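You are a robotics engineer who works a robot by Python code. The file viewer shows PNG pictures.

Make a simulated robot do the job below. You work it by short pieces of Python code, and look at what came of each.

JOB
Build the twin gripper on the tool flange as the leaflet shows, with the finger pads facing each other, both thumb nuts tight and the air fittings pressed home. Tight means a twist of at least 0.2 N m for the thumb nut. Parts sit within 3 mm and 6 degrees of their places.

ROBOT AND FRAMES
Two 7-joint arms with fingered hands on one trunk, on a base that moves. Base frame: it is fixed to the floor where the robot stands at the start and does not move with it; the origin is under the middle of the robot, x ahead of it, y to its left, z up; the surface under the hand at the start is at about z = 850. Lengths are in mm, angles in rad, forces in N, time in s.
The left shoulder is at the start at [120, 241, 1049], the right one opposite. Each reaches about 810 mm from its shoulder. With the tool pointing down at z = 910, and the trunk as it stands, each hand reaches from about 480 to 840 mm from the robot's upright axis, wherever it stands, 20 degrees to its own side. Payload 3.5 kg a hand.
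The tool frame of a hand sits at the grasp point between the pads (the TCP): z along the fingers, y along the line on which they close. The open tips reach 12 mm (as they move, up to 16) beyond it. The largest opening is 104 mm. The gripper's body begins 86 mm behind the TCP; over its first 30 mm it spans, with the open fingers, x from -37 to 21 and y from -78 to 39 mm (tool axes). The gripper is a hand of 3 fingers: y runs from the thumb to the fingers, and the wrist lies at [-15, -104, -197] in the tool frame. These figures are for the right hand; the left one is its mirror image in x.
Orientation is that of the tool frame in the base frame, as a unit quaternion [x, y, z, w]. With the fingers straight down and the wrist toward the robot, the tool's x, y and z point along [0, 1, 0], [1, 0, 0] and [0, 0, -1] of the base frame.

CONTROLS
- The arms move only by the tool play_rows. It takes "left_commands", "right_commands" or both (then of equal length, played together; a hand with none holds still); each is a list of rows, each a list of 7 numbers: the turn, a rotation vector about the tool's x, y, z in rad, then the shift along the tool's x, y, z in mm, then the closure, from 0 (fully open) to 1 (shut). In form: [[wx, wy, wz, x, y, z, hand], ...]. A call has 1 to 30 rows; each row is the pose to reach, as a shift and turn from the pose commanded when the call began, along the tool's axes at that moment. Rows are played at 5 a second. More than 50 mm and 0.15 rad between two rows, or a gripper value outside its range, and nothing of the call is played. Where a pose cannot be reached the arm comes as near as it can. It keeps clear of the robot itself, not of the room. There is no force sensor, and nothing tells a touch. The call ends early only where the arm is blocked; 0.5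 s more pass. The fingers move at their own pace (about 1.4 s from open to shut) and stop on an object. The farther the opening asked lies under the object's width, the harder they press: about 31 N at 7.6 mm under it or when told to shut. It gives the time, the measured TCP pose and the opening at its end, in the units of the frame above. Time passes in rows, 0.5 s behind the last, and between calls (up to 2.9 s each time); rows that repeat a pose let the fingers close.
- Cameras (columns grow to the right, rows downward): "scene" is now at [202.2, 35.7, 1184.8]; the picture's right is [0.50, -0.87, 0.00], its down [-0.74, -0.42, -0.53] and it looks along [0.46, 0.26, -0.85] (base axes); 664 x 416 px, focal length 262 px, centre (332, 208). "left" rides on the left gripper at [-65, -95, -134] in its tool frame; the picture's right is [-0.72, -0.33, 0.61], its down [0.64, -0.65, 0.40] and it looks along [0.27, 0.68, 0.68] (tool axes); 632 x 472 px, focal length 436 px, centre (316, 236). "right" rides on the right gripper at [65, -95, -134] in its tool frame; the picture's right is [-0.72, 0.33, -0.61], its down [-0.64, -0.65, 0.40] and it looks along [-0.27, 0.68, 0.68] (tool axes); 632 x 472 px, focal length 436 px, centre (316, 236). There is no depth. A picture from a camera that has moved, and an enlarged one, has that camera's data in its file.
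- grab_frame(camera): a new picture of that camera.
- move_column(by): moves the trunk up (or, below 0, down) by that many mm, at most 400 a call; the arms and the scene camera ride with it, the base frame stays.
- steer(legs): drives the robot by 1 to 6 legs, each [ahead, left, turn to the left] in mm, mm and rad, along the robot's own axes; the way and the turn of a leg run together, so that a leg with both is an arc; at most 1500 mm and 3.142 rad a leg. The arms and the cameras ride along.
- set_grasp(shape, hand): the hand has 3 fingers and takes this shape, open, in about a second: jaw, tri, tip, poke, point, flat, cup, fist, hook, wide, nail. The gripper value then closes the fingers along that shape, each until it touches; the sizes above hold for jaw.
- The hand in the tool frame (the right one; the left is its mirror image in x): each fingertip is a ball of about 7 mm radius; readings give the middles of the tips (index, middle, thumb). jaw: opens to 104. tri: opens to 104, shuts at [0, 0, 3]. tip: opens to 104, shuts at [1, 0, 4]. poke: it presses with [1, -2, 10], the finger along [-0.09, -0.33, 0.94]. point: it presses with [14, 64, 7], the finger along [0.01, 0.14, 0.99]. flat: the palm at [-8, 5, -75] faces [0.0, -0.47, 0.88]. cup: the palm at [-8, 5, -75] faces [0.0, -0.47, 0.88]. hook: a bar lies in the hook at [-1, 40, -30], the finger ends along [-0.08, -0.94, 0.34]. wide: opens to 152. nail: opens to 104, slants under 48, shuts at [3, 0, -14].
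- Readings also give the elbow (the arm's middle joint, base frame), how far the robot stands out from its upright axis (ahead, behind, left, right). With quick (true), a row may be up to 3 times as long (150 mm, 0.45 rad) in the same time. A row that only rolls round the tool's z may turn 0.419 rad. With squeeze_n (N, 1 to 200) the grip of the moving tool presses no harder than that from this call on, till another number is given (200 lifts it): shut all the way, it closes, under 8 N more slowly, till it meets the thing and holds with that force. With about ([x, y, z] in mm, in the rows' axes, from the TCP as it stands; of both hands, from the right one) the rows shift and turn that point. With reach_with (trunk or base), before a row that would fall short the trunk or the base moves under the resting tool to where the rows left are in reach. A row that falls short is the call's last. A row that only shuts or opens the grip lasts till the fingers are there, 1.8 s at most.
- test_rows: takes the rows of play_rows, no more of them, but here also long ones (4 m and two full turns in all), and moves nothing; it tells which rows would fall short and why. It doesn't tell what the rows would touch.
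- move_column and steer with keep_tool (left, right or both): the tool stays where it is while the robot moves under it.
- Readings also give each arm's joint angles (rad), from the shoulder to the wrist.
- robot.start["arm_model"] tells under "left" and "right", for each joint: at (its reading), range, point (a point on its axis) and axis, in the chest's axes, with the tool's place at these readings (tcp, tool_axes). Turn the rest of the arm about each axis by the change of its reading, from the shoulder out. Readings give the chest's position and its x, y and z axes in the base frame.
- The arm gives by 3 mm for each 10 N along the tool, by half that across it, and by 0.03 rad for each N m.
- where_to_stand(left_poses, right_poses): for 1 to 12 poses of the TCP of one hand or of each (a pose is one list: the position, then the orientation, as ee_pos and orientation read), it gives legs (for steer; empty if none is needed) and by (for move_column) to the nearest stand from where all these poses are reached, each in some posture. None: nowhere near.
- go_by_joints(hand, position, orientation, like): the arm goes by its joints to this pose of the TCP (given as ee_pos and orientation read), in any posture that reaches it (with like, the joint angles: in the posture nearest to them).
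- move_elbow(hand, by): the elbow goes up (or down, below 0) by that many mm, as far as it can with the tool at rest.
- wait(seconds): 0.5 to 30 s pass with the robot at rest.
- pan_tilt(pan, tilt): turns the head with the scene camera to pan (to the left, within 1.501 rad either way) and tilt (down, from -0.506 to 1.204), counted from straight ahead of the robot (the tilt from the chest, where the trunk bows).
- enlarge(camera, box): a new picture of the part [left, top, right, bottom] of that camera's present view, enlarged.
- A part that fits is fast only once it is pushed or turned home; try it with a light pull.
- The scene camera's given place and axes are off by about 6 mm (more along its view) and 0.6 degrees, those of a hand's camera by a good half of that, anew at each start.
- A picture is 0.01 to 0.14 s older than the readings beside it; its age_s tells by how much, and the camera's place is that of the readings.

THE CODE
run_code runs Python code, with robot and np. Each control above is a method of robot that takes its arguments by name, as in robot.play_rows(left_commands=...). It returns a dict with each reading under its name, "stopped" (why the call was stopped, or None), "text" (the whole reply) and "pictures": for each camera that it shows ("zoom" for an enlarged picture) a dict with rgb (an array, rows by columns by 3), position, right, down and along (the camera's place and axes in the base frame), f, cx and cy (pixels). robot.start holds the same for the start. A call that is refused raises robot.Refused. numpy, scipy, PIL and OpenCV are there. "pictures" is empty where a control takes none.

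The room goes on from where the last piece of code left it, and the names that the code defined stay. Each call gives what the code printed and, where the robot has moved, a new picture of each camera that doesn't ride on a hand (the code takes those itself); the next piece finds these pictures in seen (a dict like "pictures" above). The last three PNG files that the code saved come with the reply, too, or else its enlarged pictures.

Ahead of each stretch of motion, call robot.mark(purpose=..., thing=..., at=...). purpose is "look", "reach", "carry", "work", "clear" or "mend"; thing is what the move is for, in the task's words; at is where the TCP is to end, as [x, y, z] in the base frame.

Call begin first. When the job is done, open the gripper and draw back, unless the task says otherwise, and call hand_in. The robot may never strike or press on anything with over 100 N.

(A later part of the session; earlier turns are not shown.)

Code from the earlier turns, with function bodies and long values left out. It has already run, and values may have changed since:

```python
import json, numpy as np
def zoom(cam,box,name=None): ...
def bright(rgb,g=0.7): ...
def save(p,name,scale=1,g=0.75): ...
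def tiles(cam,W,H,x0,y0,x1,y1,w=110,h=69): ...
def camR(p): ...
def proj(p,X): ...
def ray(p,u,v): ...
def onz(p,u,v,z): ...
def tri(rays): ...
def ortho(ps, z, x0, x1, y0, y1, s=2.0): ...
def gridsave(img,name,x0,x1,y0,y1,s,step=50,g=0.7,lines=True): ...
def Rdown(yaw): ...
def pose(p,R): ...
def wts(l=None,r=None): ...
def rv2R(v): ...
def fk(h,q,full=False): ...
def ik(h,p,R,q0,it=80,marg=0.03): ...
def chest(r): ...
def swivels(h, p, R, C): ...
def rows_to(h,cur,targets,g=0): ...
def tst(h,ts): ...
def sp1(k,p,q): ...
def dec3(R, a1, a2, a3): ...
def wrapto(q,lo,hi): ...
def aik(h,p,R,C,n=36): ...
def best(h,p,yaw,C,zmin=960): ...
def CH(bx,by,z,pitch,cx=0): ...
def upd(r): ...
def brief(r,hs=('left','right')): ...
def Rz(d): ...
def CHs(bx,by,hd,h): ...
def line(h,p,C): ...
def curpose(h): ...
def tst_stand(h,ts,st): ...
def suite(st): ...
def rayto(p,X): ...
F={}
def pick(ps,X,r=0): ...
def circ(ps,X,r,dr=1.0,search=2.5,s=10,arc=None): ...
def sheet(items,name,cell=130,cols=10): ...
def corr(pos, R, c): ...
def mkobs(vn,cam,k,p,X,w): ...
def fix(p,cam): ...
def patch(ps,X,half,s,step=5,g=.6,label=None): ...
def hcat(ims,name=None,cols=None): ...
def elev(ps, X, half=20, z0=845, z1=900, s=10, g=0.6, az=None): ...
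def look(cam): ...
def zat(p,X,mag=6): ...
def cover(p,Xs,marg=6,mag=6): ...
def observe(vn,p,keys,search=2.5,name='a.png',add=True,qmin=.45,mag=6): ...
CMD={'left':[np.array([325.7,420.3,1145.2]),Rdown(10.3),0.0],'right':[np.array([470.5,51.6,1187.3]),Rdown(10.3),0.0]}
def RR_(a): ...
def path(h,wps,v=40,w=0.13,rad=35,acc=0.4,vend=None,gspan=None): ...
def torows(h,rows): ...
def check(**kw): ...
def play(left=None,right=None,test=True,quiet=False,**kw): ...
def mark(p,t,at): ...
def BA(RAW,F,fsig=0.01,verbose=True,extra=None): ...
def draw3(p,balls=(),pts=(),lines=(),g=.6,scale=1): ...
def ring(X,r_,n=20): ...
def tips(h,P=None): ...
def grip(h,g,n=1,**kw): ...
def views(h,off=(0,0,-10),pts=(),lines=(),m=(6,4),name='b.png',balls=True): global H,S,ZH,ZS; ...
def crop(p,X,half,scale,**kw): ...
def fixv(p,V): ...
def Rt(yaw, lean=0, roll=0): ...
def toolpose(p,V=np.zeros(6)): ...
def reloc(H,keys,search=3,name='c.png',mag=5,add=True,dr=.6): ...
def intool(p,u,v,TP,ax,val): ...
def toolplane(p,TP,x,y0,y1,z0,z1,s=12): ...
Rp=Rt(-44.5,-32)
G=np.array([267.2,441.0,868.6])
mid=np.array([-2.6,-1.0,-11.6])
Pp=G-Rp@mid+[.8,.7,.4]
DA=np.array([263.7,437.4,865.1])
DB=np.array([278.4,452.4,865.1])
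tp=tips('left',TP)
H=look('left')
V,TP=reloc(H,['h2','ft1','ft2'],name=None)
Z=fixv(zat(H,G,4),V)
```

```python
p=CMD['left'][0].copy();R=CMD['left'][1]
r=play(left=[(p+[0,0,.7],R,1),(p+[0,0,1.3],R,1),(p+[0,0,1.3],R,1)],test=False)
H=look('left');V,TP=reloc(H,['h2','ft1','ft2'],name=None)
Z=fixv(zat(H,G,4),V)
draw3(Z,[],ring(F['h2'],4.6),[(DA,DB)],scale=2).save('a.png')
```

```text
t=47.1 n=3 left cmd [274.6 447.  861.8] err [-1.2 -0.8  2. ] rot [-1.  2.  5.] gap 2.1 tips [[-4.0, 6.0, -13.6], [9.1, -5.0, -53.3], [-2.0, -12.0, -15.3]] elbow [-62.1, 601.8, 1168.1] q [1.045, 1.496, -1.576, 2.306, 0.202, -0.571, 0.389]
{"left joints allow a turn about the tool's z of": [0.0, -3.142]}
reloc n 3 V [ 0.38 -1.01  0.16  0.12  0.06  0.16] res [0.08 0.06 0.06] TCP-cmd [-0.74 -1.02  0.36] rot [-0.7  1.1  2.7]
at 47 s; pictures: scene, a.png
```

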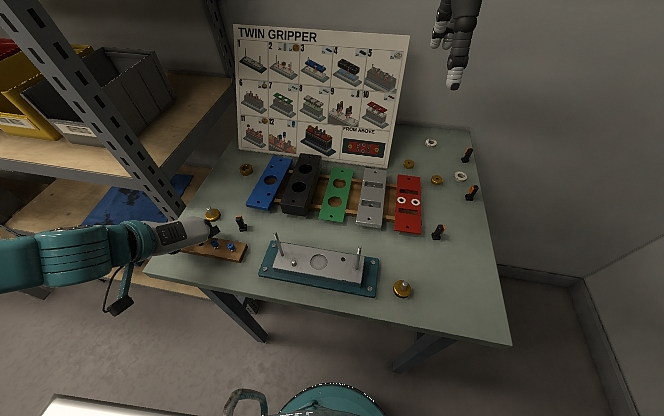

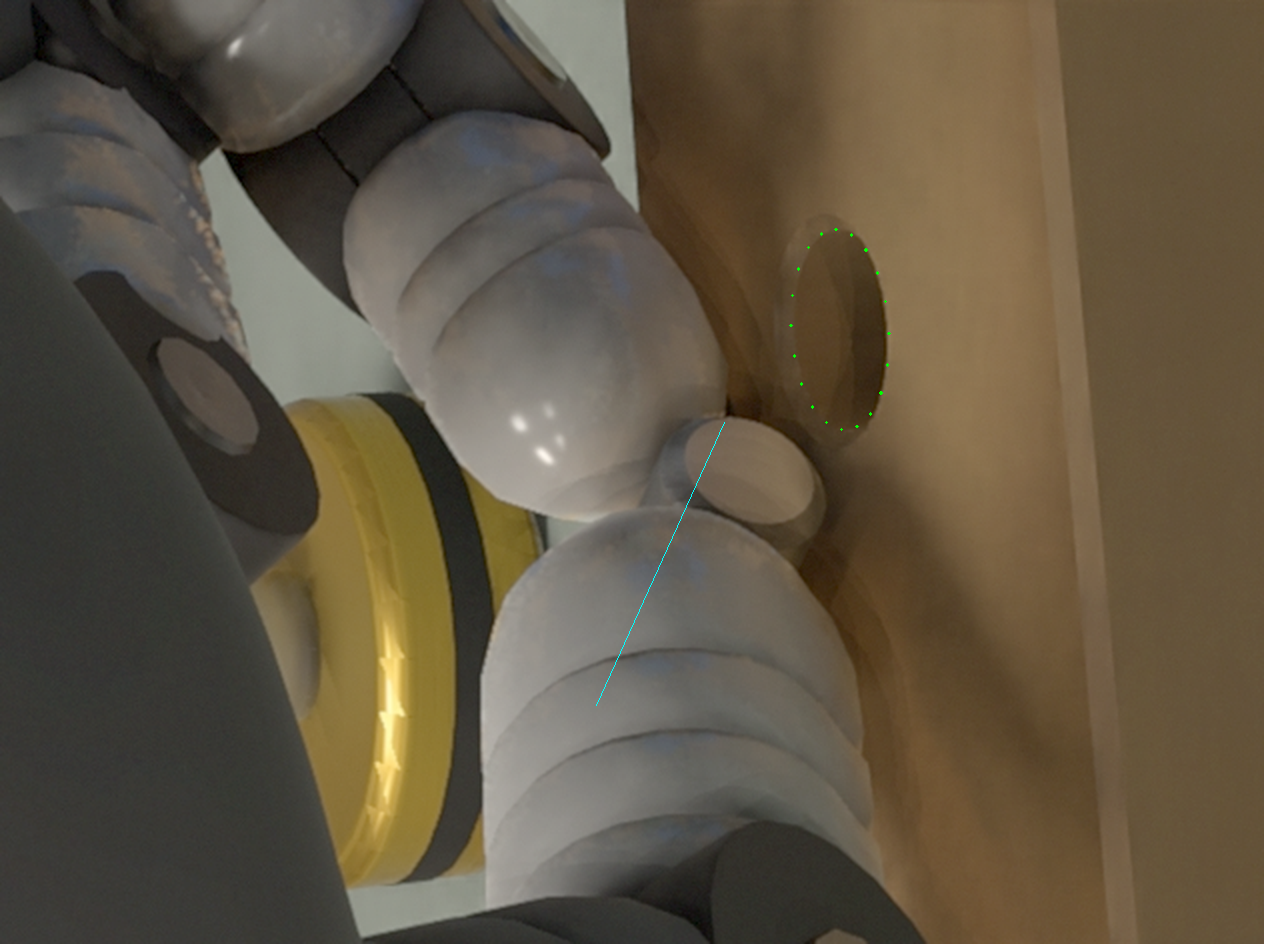

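```python
p=CMD['left'][0].copy();R=CMD['left'][1]
r=play(left=[(p+[0,0,2],R,1),(p+[0,0,5],R,1),(p+[0,0,7],R,1)],test=False)
H=look('left');V,TP=reloc(H,['h2','ft1','ft2'],name=None)
Z=fixv(zat(H,G+[0,0,3],4),V)
draw3(Z,[],ring(F['h2'],4.6),[(DA,DB)],scale=2).save('a.png')
S=look('scene');draw3(zat(S,G),scale=2).save('b.png')
```

```text
t=48.0 n=3 left cmd [274.6 447.  868.8] err [-0.4 -0.6 -0. ] rot [-1.  2.  5.] gap 1.8 tips [[-4.0, 6.0, -13.6], [9.1, -5.0, -53.3], [-3.2, -11.9, -15.9]] elbow [-63.9, 600.8, 1172.0] q [1.056, 1.506, -1.567, 2.321, 0.239, -0.578, 0.365]
{"left joints allow a turn about the tool's z of": [0.0, -1.745]}
reloc n 3 V [-0.47 -1.43 -0.71  0.22 -0.08  0.12] res [0.06 0.02 0.08] TCP-cmd [-0.98 -1.06 -0.21] rot [-0.   3.3  4. ]
at 48 s; pictures: scene, a.png, b.png
```

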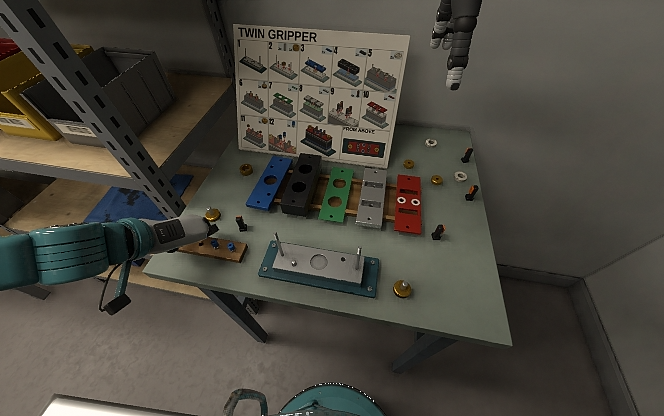

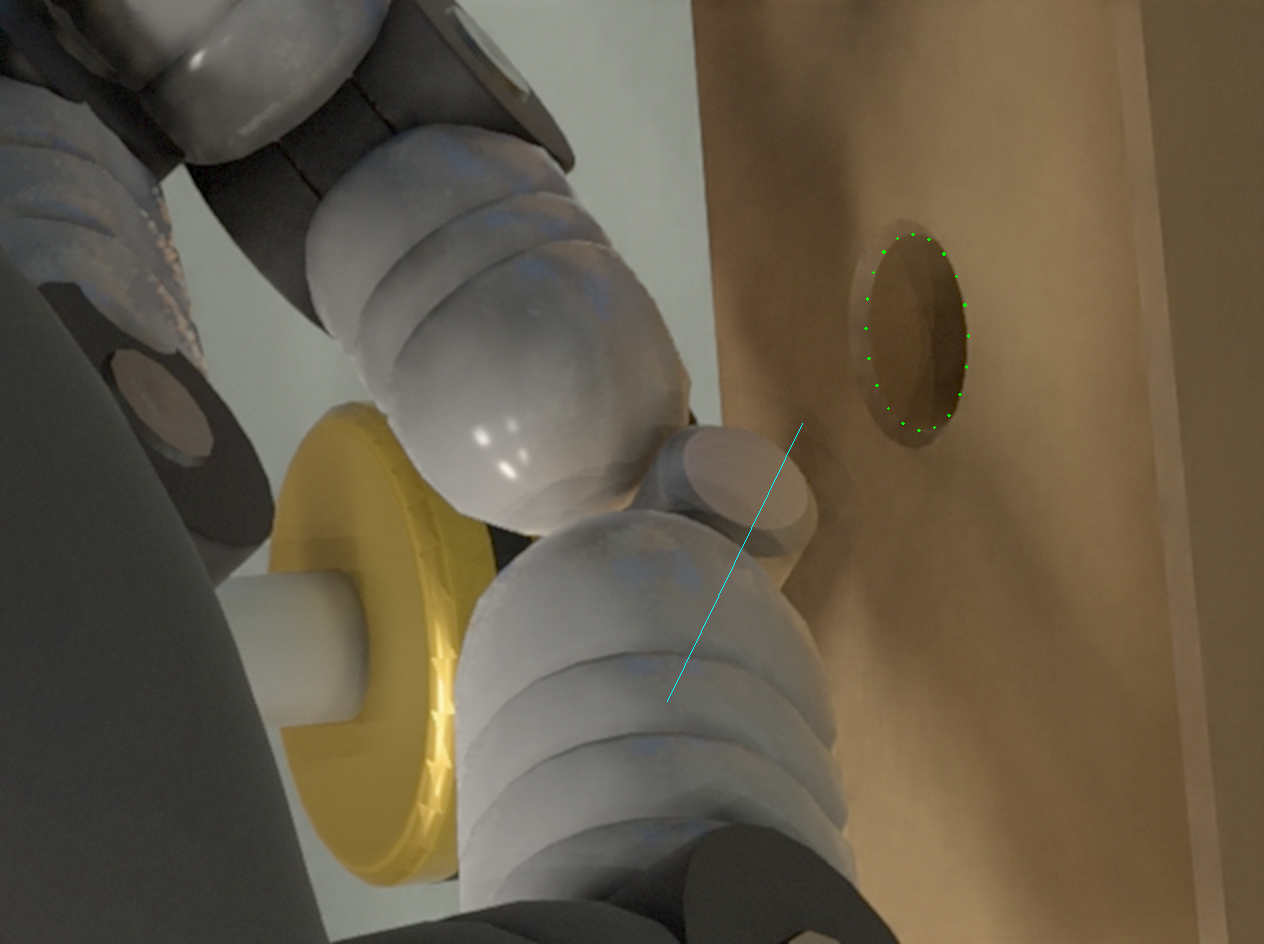

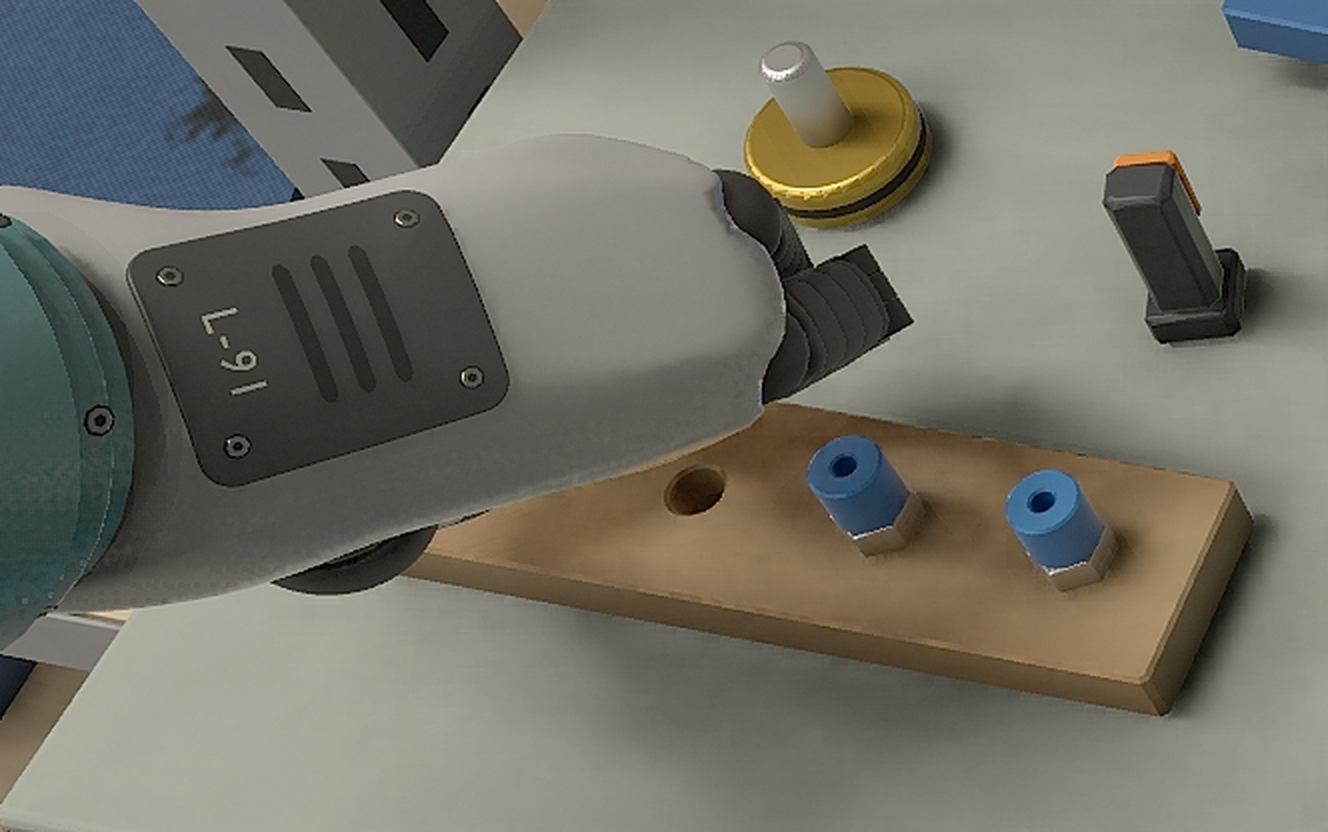

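```python
Z0=Z
r=upd(robot.wait(seconds=2));print(r['left_finger_gap'],r['left_fingertips'])
H=look('left');Z=fixv(zat(H,G+[0,0,3],4),V)
hcat([crop(Z0,G+[0,0,5],120,3),crop(Z,G+[0,0,5],120,3)],'a.png')
```

```text
1.8 [[-4.0, 6.0, -13.6], [9.1, -5.0, -53.3], [-3.2, -11.9, -15.9]]
at 50 s; pictures: scene, a.png
```

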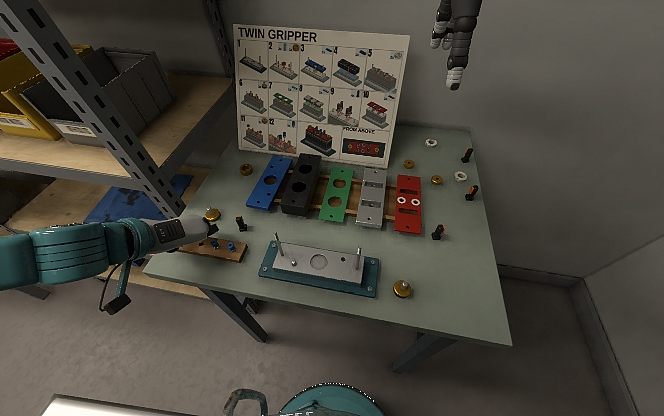

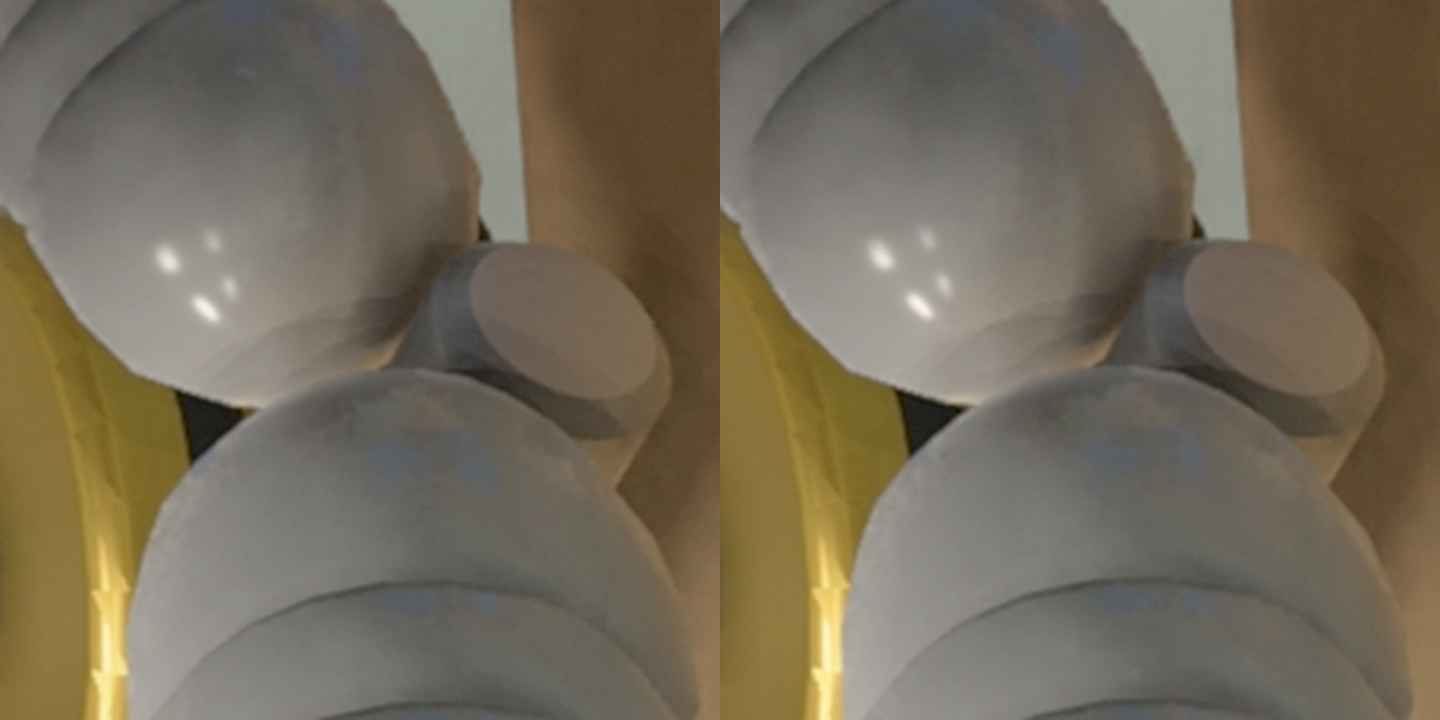

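```python
pin=np.array([-3.0,-3.0,-12.])
def atpin(P,R,pin=pin): return np.array(P,float)-R@pin
Rq=Rt(-50,58);hr=F['f_dr'].copy()
R1_=Rt(-45,-25);R2_=Rt(-47,10);R3_=Rt(-50,50)
wl=[(atpin((272,444,910),R1_),R1_),(atpin((335,390,945),R2_),R2_),(atpin((365,250,955),R3_),R3_),(atpin((312,142,945),Rq),Rq),(atpin((304.6,138.4,912),Rq),Rq)]
rl=path('left',wl,v=24,w=.1,acc=.25)
rr=path('right',[((350,-20,1000),95,0.5),((350,-20,945),100,.5)],v=24,w=.1)
print(len(rl),len(rr),check(left=rl,right=rr))
mark('mend','second dowel pin',wl[-1][0])
r=play(left=rl,right=rr)
S=look('scene');H=look('left');O=look('right');save(O,'a.png',1.5);X=np.array([304,138,900.])
hcat([draw3(zat(S,X)),draw3(zat(O,X,5))],'b.png');save(H,'c.png',1.2)
```

```text
25 20 ['every row is in reach', 'every row is in reach']
t=55.4 n=25 left cmd [300.  130.6 903.1] err [0.7 0.3 1.2] rot [-3. -0. -1.] gap 0.3 tips [[-3.4, 2.7, -14.0], [9.1, -3.2, -57.5], [-3.4, -8.5, -15.6]] elbow [149.8, 483.4, 1068.6] q [1.168, 0.593, -1.466, 1.492, 2.339, -0.937, -0.328]
t=55.4 n=25 right cmd [350. -20. 945.] err [ 0.  -0.1 -0.2] rot [0. 0. 2.] gap 51.7 tips [[6.0, 33.4, 4.3], [-11.0, 33.2, 4.3], [0.6, -34.3, 2.5]] elbow [251.8, -367.2, 1120.8] q [1.204, 0.956, -1.168, 2.032, 1.679, -1.141, -0.625]
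{"left joints allow a turn about the tool's z of": [1.222, -2.967], "right joints allow a turn about the tool's z of": [2.793, -2.967]}
at 55 s; pictures: scene, a.png, b.png, c.png
```

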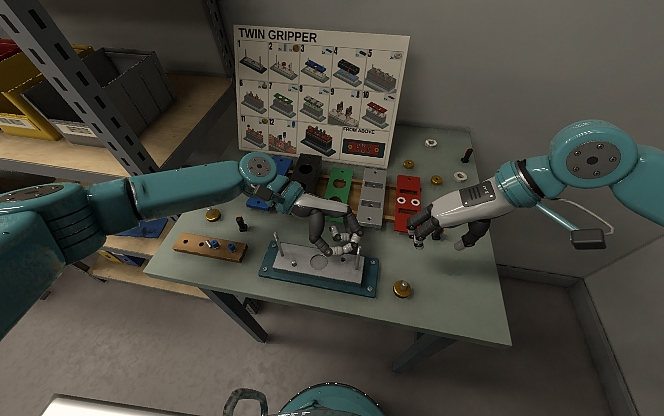

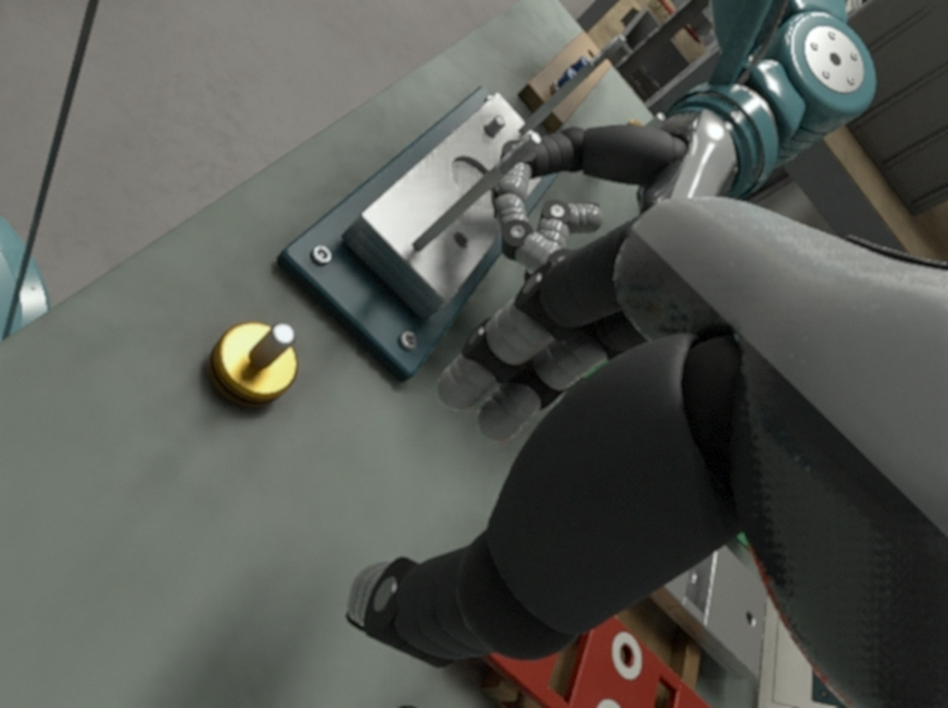

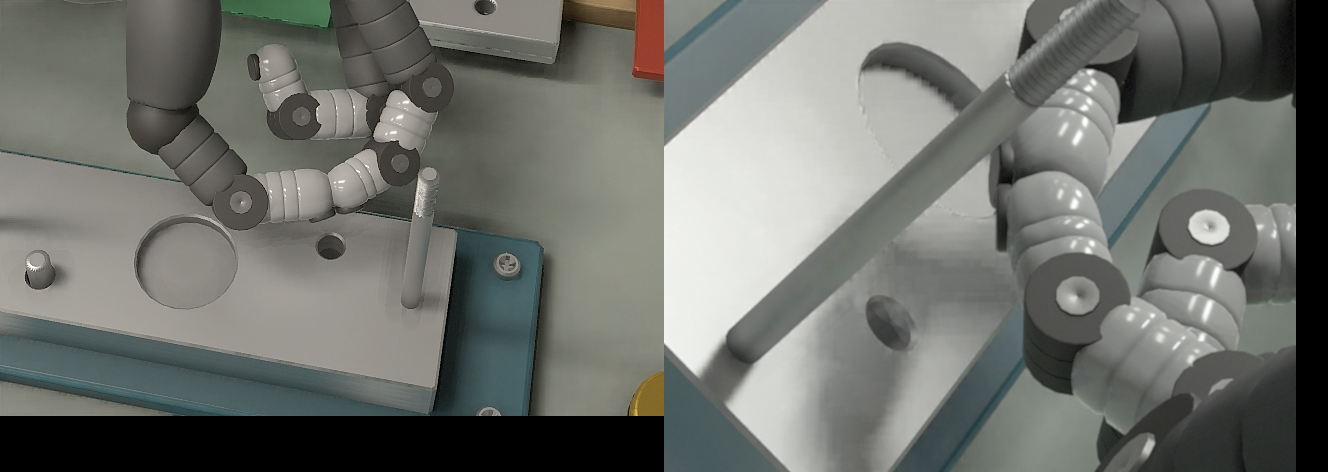

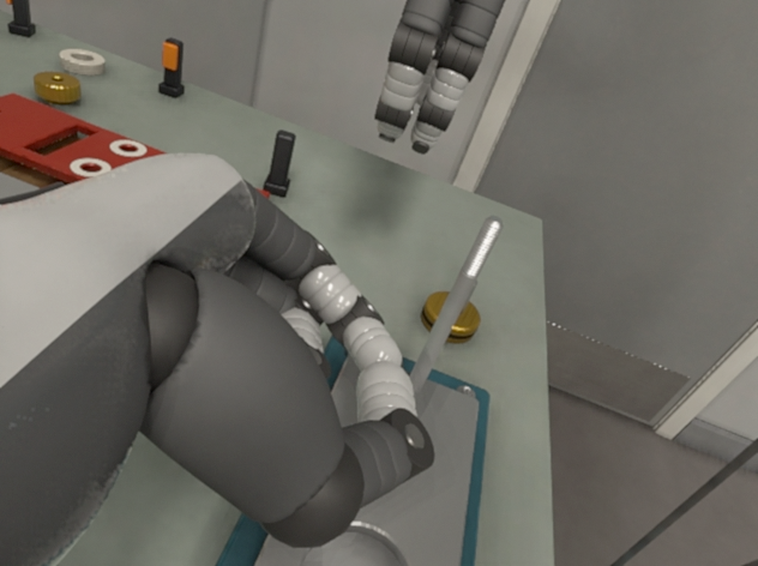

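```python
X=np.array([258,420,865.]);Z=zat(S,X)
hcat([crop(Z,X,90,4),patch(Z,X,30,12)],'a.png')
hcat([draw3(zat(O,X,6),scale=1.5)],'b.png')
```

```text
at 55 s; pictures: a.png, b.png
```

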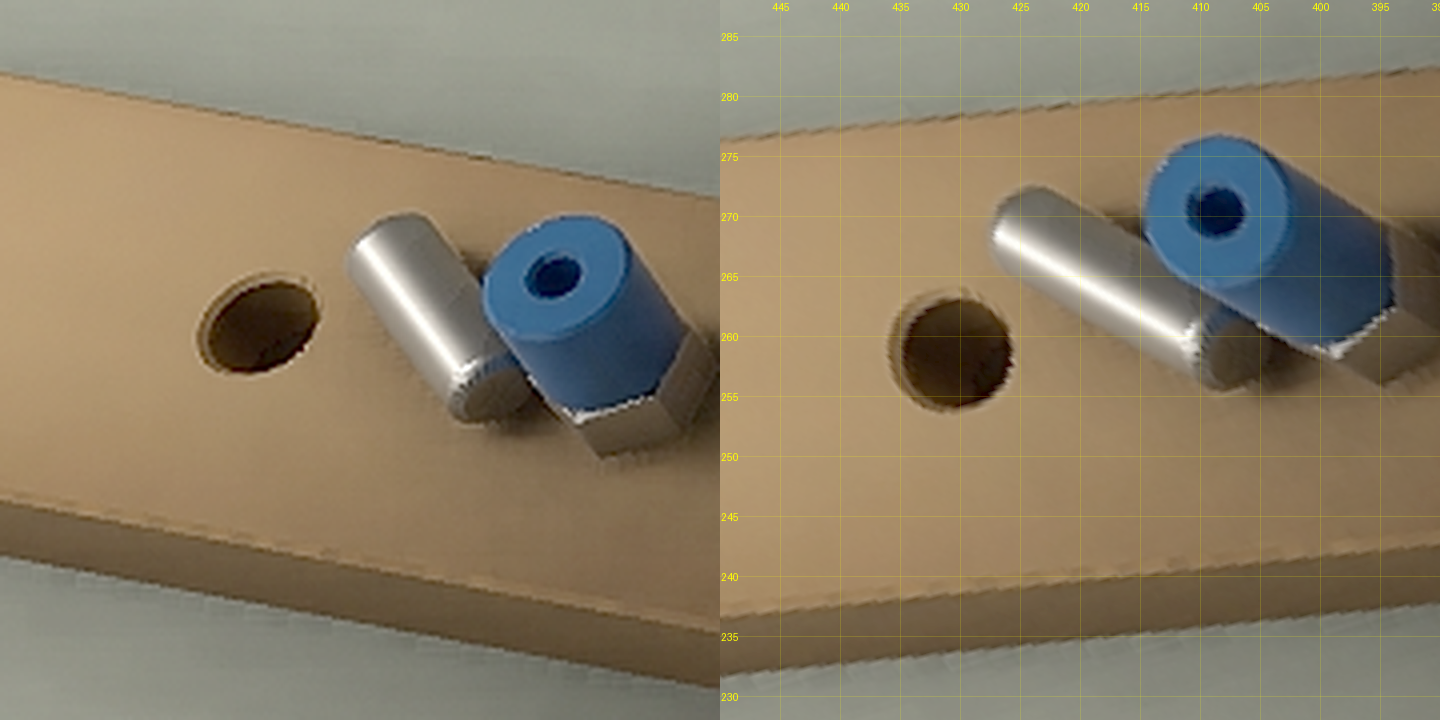

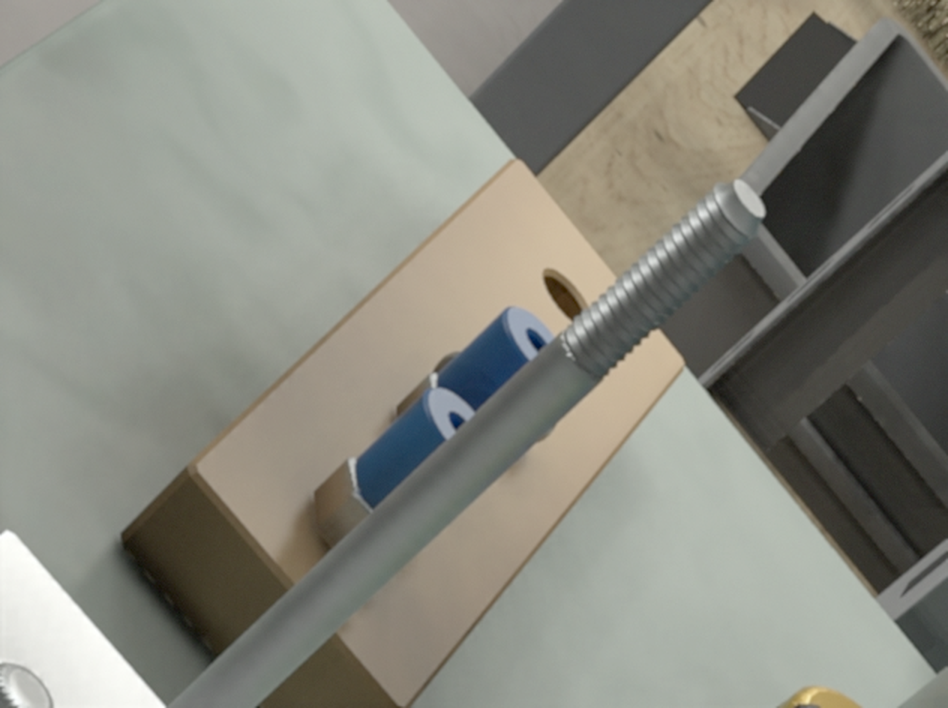

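```python
DA=np.array([259.3,406.5,865.1]);DB=np.array([270.4,424.9,865.1]);a_=(DB-DA)/np.linalg.norm(DB-DA)
Rp=Rdown(-31);G=DB-5.5*a_
Pp=G-Rp@np.array([-3.,-2.0,0])+[.6,.6,0];Pp[2]=858.9;print(Pp)
p=CMD['left'][0].copy();R=CMD['left'][1]
wl=[(p+[5,3,40],R,.9),((370,260,975),Rt(-45,35),.85),(Pp+[5,-8,85],Rt(-33,3),.85),(Pp+[0,0,40],Rp,.85),(Pp+[0,0,8],Rp,.85)]
rl=path('left',wl,v=34,acc=.3,vend=5);print(len(rl))
mark('mend','second dowel pin',wl[-1][0])
r=play(left=rl)
H=look('left');V,TP=reloc(H,['h1','h2','ft1','ft2','sc1'])
Z=fixv(zat(H,G+[0,0,3],3),V);tp=tips('left',TP);print(np.round(tp,1))
draw3(Z,[(t,7) for t in tp],ring(F['h2'],4.6),[(DA,DB)],scale=2).save('a.png')
S=look('scene');draw3(zat(S,G),lines=[(DA,DB)],scale=2).save('b.png')
```

```text
[271.41843851 422.33200324 858.9       ]
18
t=59.2 n=18 left cmd [271.4 422.3 866.9] err [-0.9  1.   0.1] rot [-2. -1. -0.] gap 15.9 tips [[-3.7, 15.1, -12.4], [8.8, -4.0, -46.6], [-2.5, -15.5, -15.8]] elbow [-45.0, 604.5, 1171.3] q [1.271, 1.44, -1.62, 2.126, 1.229, -0.555, 0.044]
{"left joints allow a turn about the tool's z of": [0.0, 0.0]}
reloc n 3 V [-0.77  1.26  0.11 -0.12 -0.08  0.37] res [0.13 0.05 0.09] TCP-cmd [ 0.66  0.01 -0.78] rot [-1.  -1.3 -1.3]
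[[283.1 411.4 878.5]
 [273.1 432.  912.7]
 [257.5 428.2 881.9]]
at 59 s; pictures: scene, c.png, a.png, b.png
```

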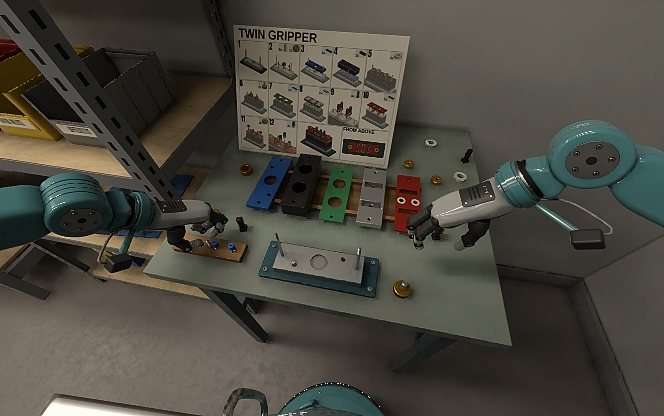

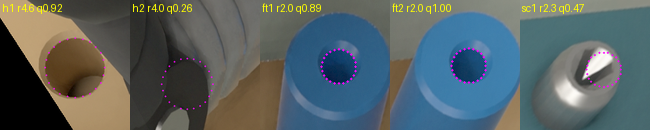

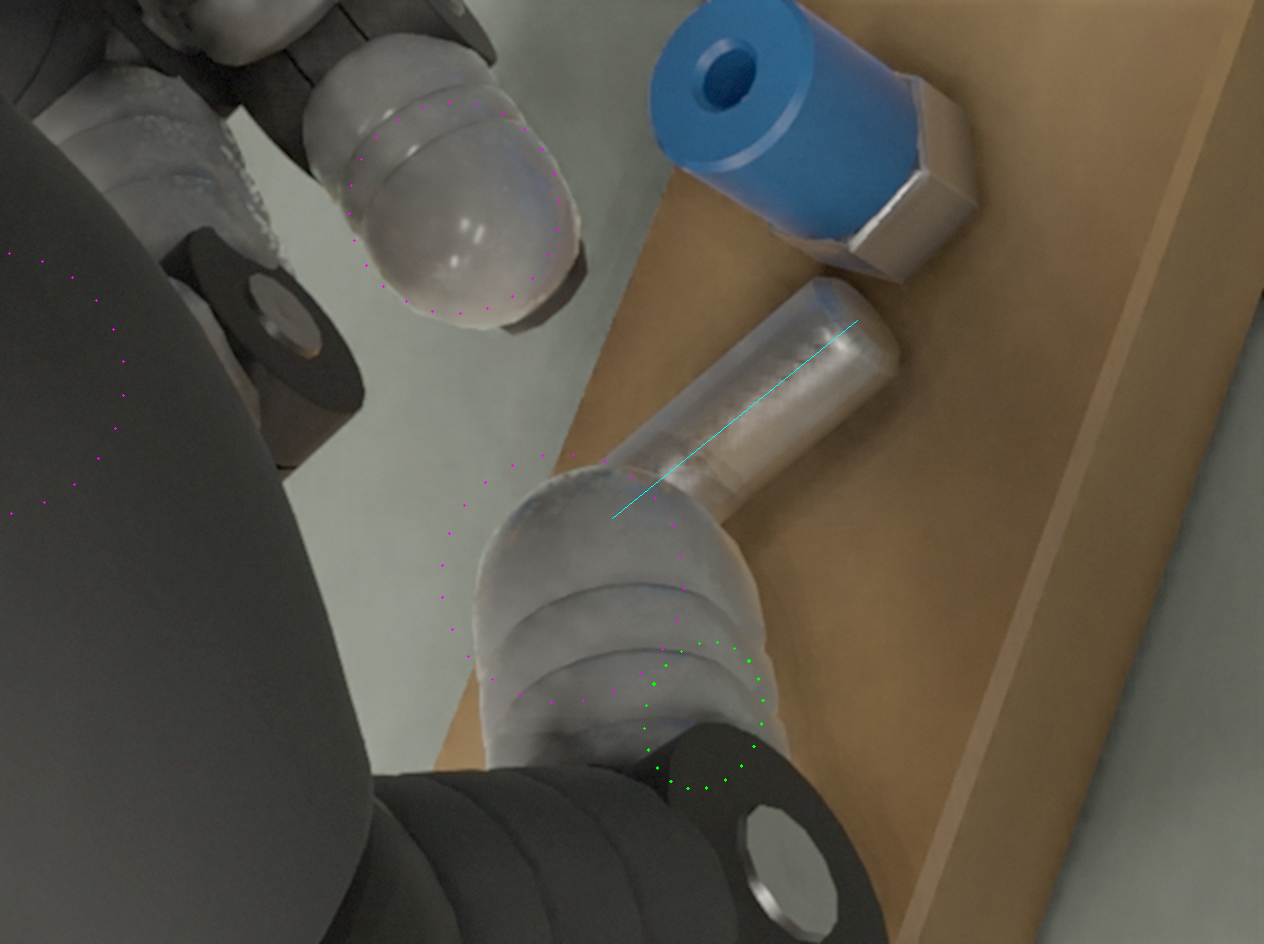

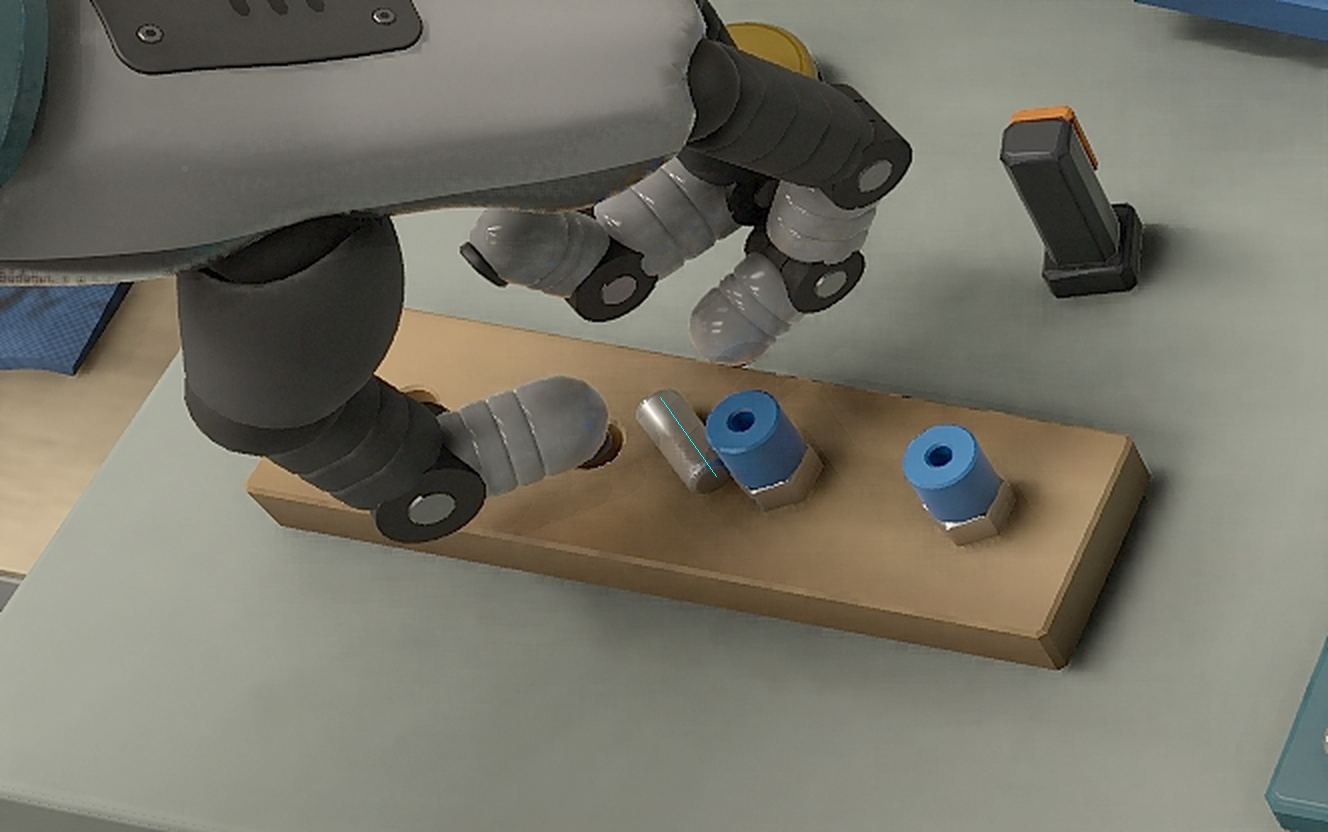

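```python
ZS=zat(S,G)
for n,a,b in(('idx',(728,327),(475,228)),('thumb',(563,421),(615,600))):
    X,e=tri([ray(ZS,a[0]/2,a[1]/2),ray(Z,b[0]/2,b[1]/2)]);print(n,X.round(1),np.round(e,2),'tool',(TP[1].T@(X-TP[0])).round(1),'rel G',(Rp.T@(X-G)).round(1))
print(38/2/ZS['f']*np.linalg.norm(G-ZS['position']),102/2/Z['f']*175,45/2/ZS['f']*np.linalg.norm(G-ZS['position']))
O=look('right');draw3(zat(O,G+[0,0,10]),scale=1.5).save('a.png')
```

```text
idx [280.5 412.1 878.6] [0.07 0.07] tool [ -4.4  12.6 -12.4] rel G [ -0.3  15.3 -13.5]
thumb [255.6 428.1 879.2] [0.12 0.12] tool [ -3.6 -17.1 -13.1] rel G [  0.6 -14.4 -14.1]
7.443456244382172 6.854312264803012 8.814619236768362
at 59 s; pictures: a.png
```

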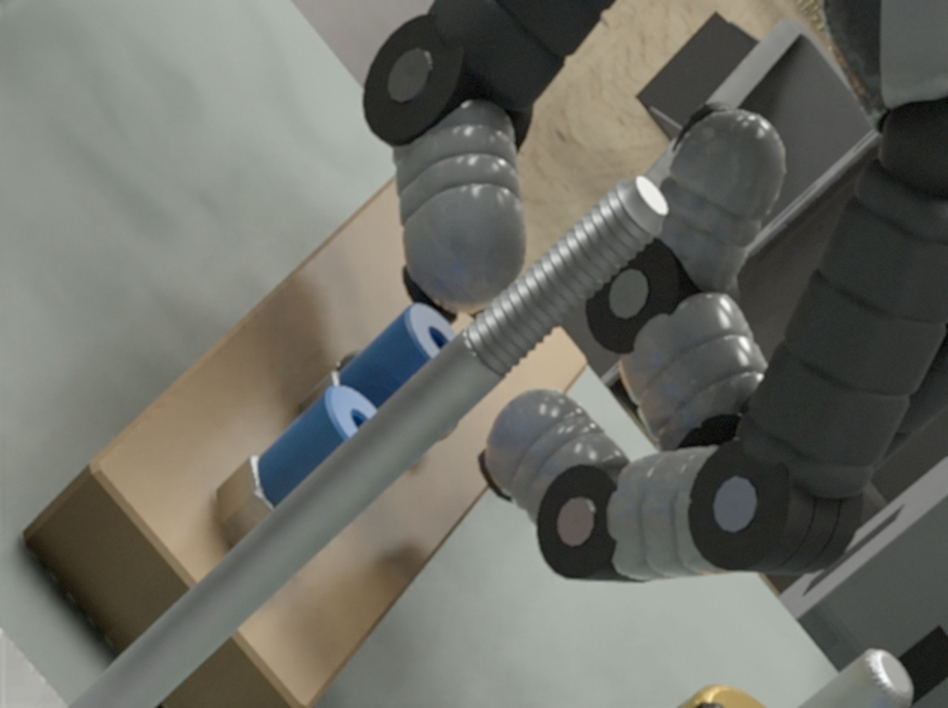

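```python
pin=np.array([-4.,-2.,-12.7]);P0=CMD['left'][0]+CMD['left'][1]@pin
Rp=Rt(-31,0,4);p=P0+[0,0,-9.3]-Rp@pin
mark('mend','second dowel pin',p)
r=play(left=path('left',[(p,Rp,.85)],v=4,vend=1))
r=grip('left',1.0,n=5,squeeze_n=5)
H=look('left');V,TP=reloc(H,['h1','ft1','ft2'],name=None)
Z=fixv(zat(H,G+[0,0,3],3),V)
draw3(Z,[],ring(F['h2'],4.6),[(DA,DB)],scale=2).save('a.png')
S=look('scene');ZS=zat(S,G);crop(ZS,G,110,4,lines=[(DA,DB)]).save('b.png')
```

```text
t=60.4 n=5 left cmd [270.7 422.8 857.5] err [0.  0.1 1.3] rot [ 1. -4. -1.] gap 15.9 tips [[-3.7, 15.1, -12.4], [8.8, -4.0, -46.6], [-2.5, -15.5, -15.8]] elbow [-30.4, 604.8, 1168.4] q [1.276, 1.396, -1.618, 2.105, 1.213, -0.635, 0.072]
{"left joints allow a turn about the tool's z of": [3.316, -2.443]}
t=62.2 n=5 left cmd [270.7 422.8 857.5] err [-0.2 -0.1  0.8] rot [-4.  2. -2.] gap 2.4 tips [[-3.4, 5.7, -14.1], [8.4, -3.3, -55.2], [-3.2, -10.5, -14.8]] elbow [-29.2, 602.0, 1168.5] q [1.278, 1.393, -1.618, 2.1, 1.227, -0.641, 0.063]
{"left joints allow a turn about the tool's z of": [3.316, -2.443]}
reloc n 3 V [-0.56 -0.37  0.36  0.11 -0.06  0.44] res [0.16 0.03 0.11] TCP-cmd [ 0.41  0.33 -0.5 ] rot [-3.6  3.4 -1.6]
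at 62 s; pictures: scene, a.png, b.png
```

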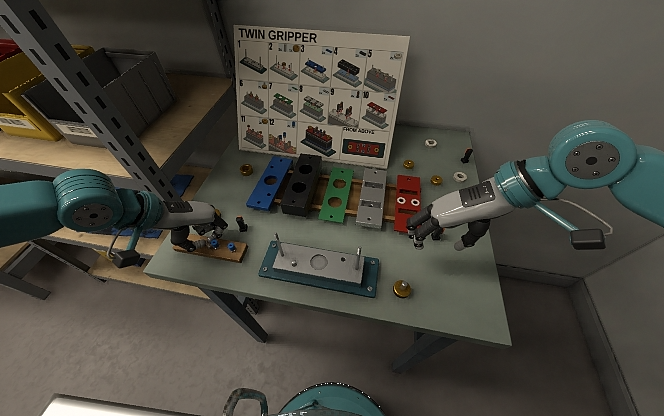

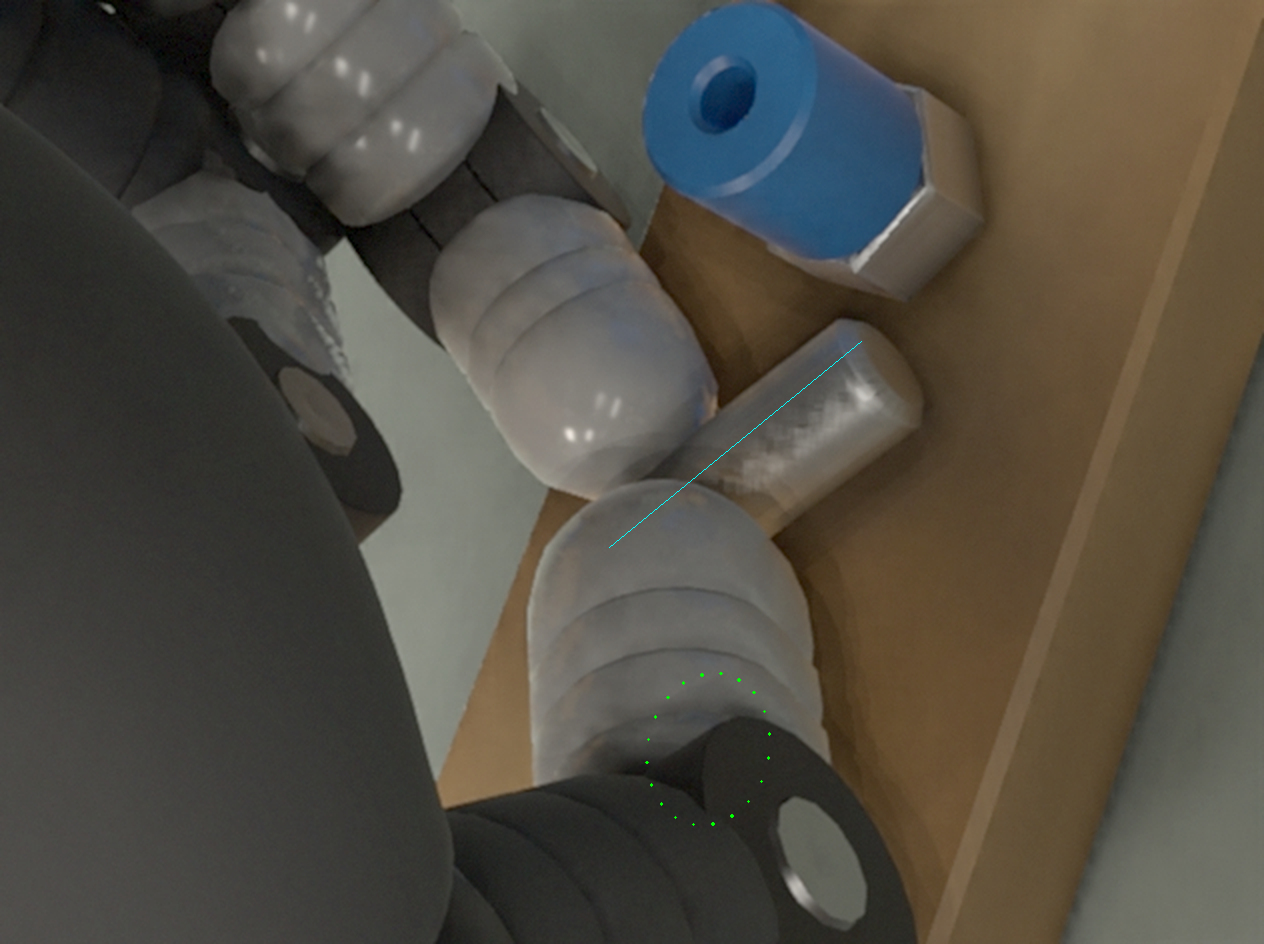

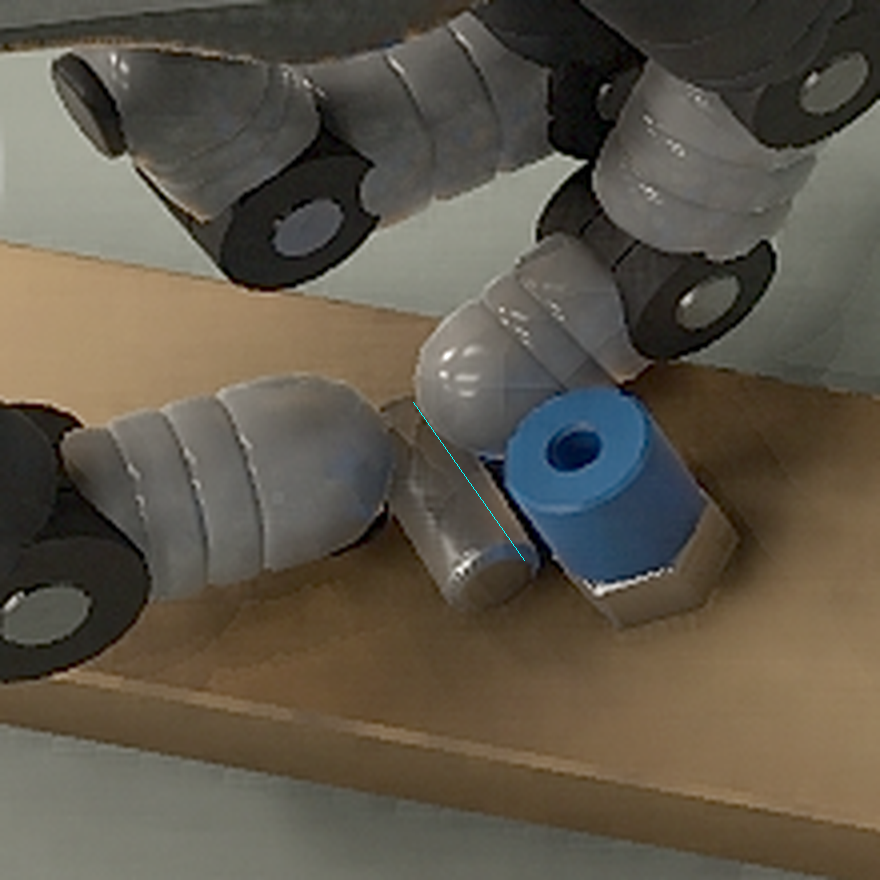

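```python
p=CMD['left'][0].copy();R=CMD['left'][1];Z0=Z;TP0=TP
mark('mend','second dowel pin',p+[0,0,12])
r=play(left=[(p+[0,0,z],R,1) for z in(2,5,9,12)],test=False)
H=look('left');V,TP=reloc(H,['h1','ft1','ft2'],name=None)
Z=fixv(zat(H,G+[0,0,15],3),V)
draw3(Z,[],ring(F['h2'],4.6),[(DA+[0,0,12],DB+[0,0,12])],scale=2).save('a.png')
S=look('scene');ZS=zat(S,G);crop(ZS,G+[0,0,12],110,4,lines=[(DA+[0,0,12],DB+[0,0,12])]).save('b.png')
```

```text
t=63.3 n=4 left cmd [270.7 422.8 869.5] err [0.  0.8 0.3] rot [-2.  1. -2.] gap 1.9 tips [[-3.8, 6.4, -13.0], [8.1, -2.0, -57.6], [-3.2, -10.5, -14.8]] elbow [-35.1, 605.1, 1170.4] q [1.295, 1.408, -1.599, 2.119, 1.253, -0.668, 0.054]
{"left joints allow a turn about the tool's z of": [3.316, -2.443]}
reloc n 3 V [-0.85  0.57  0.69 -0.06 -0.13  0.05] res [0.03 0.02 0.03] TCP-cmd [ 0.5   0.6  -0.59] rot [-2.   0.7 -3.4]
at 63 s; pictures: scene, a.png, b.png
```

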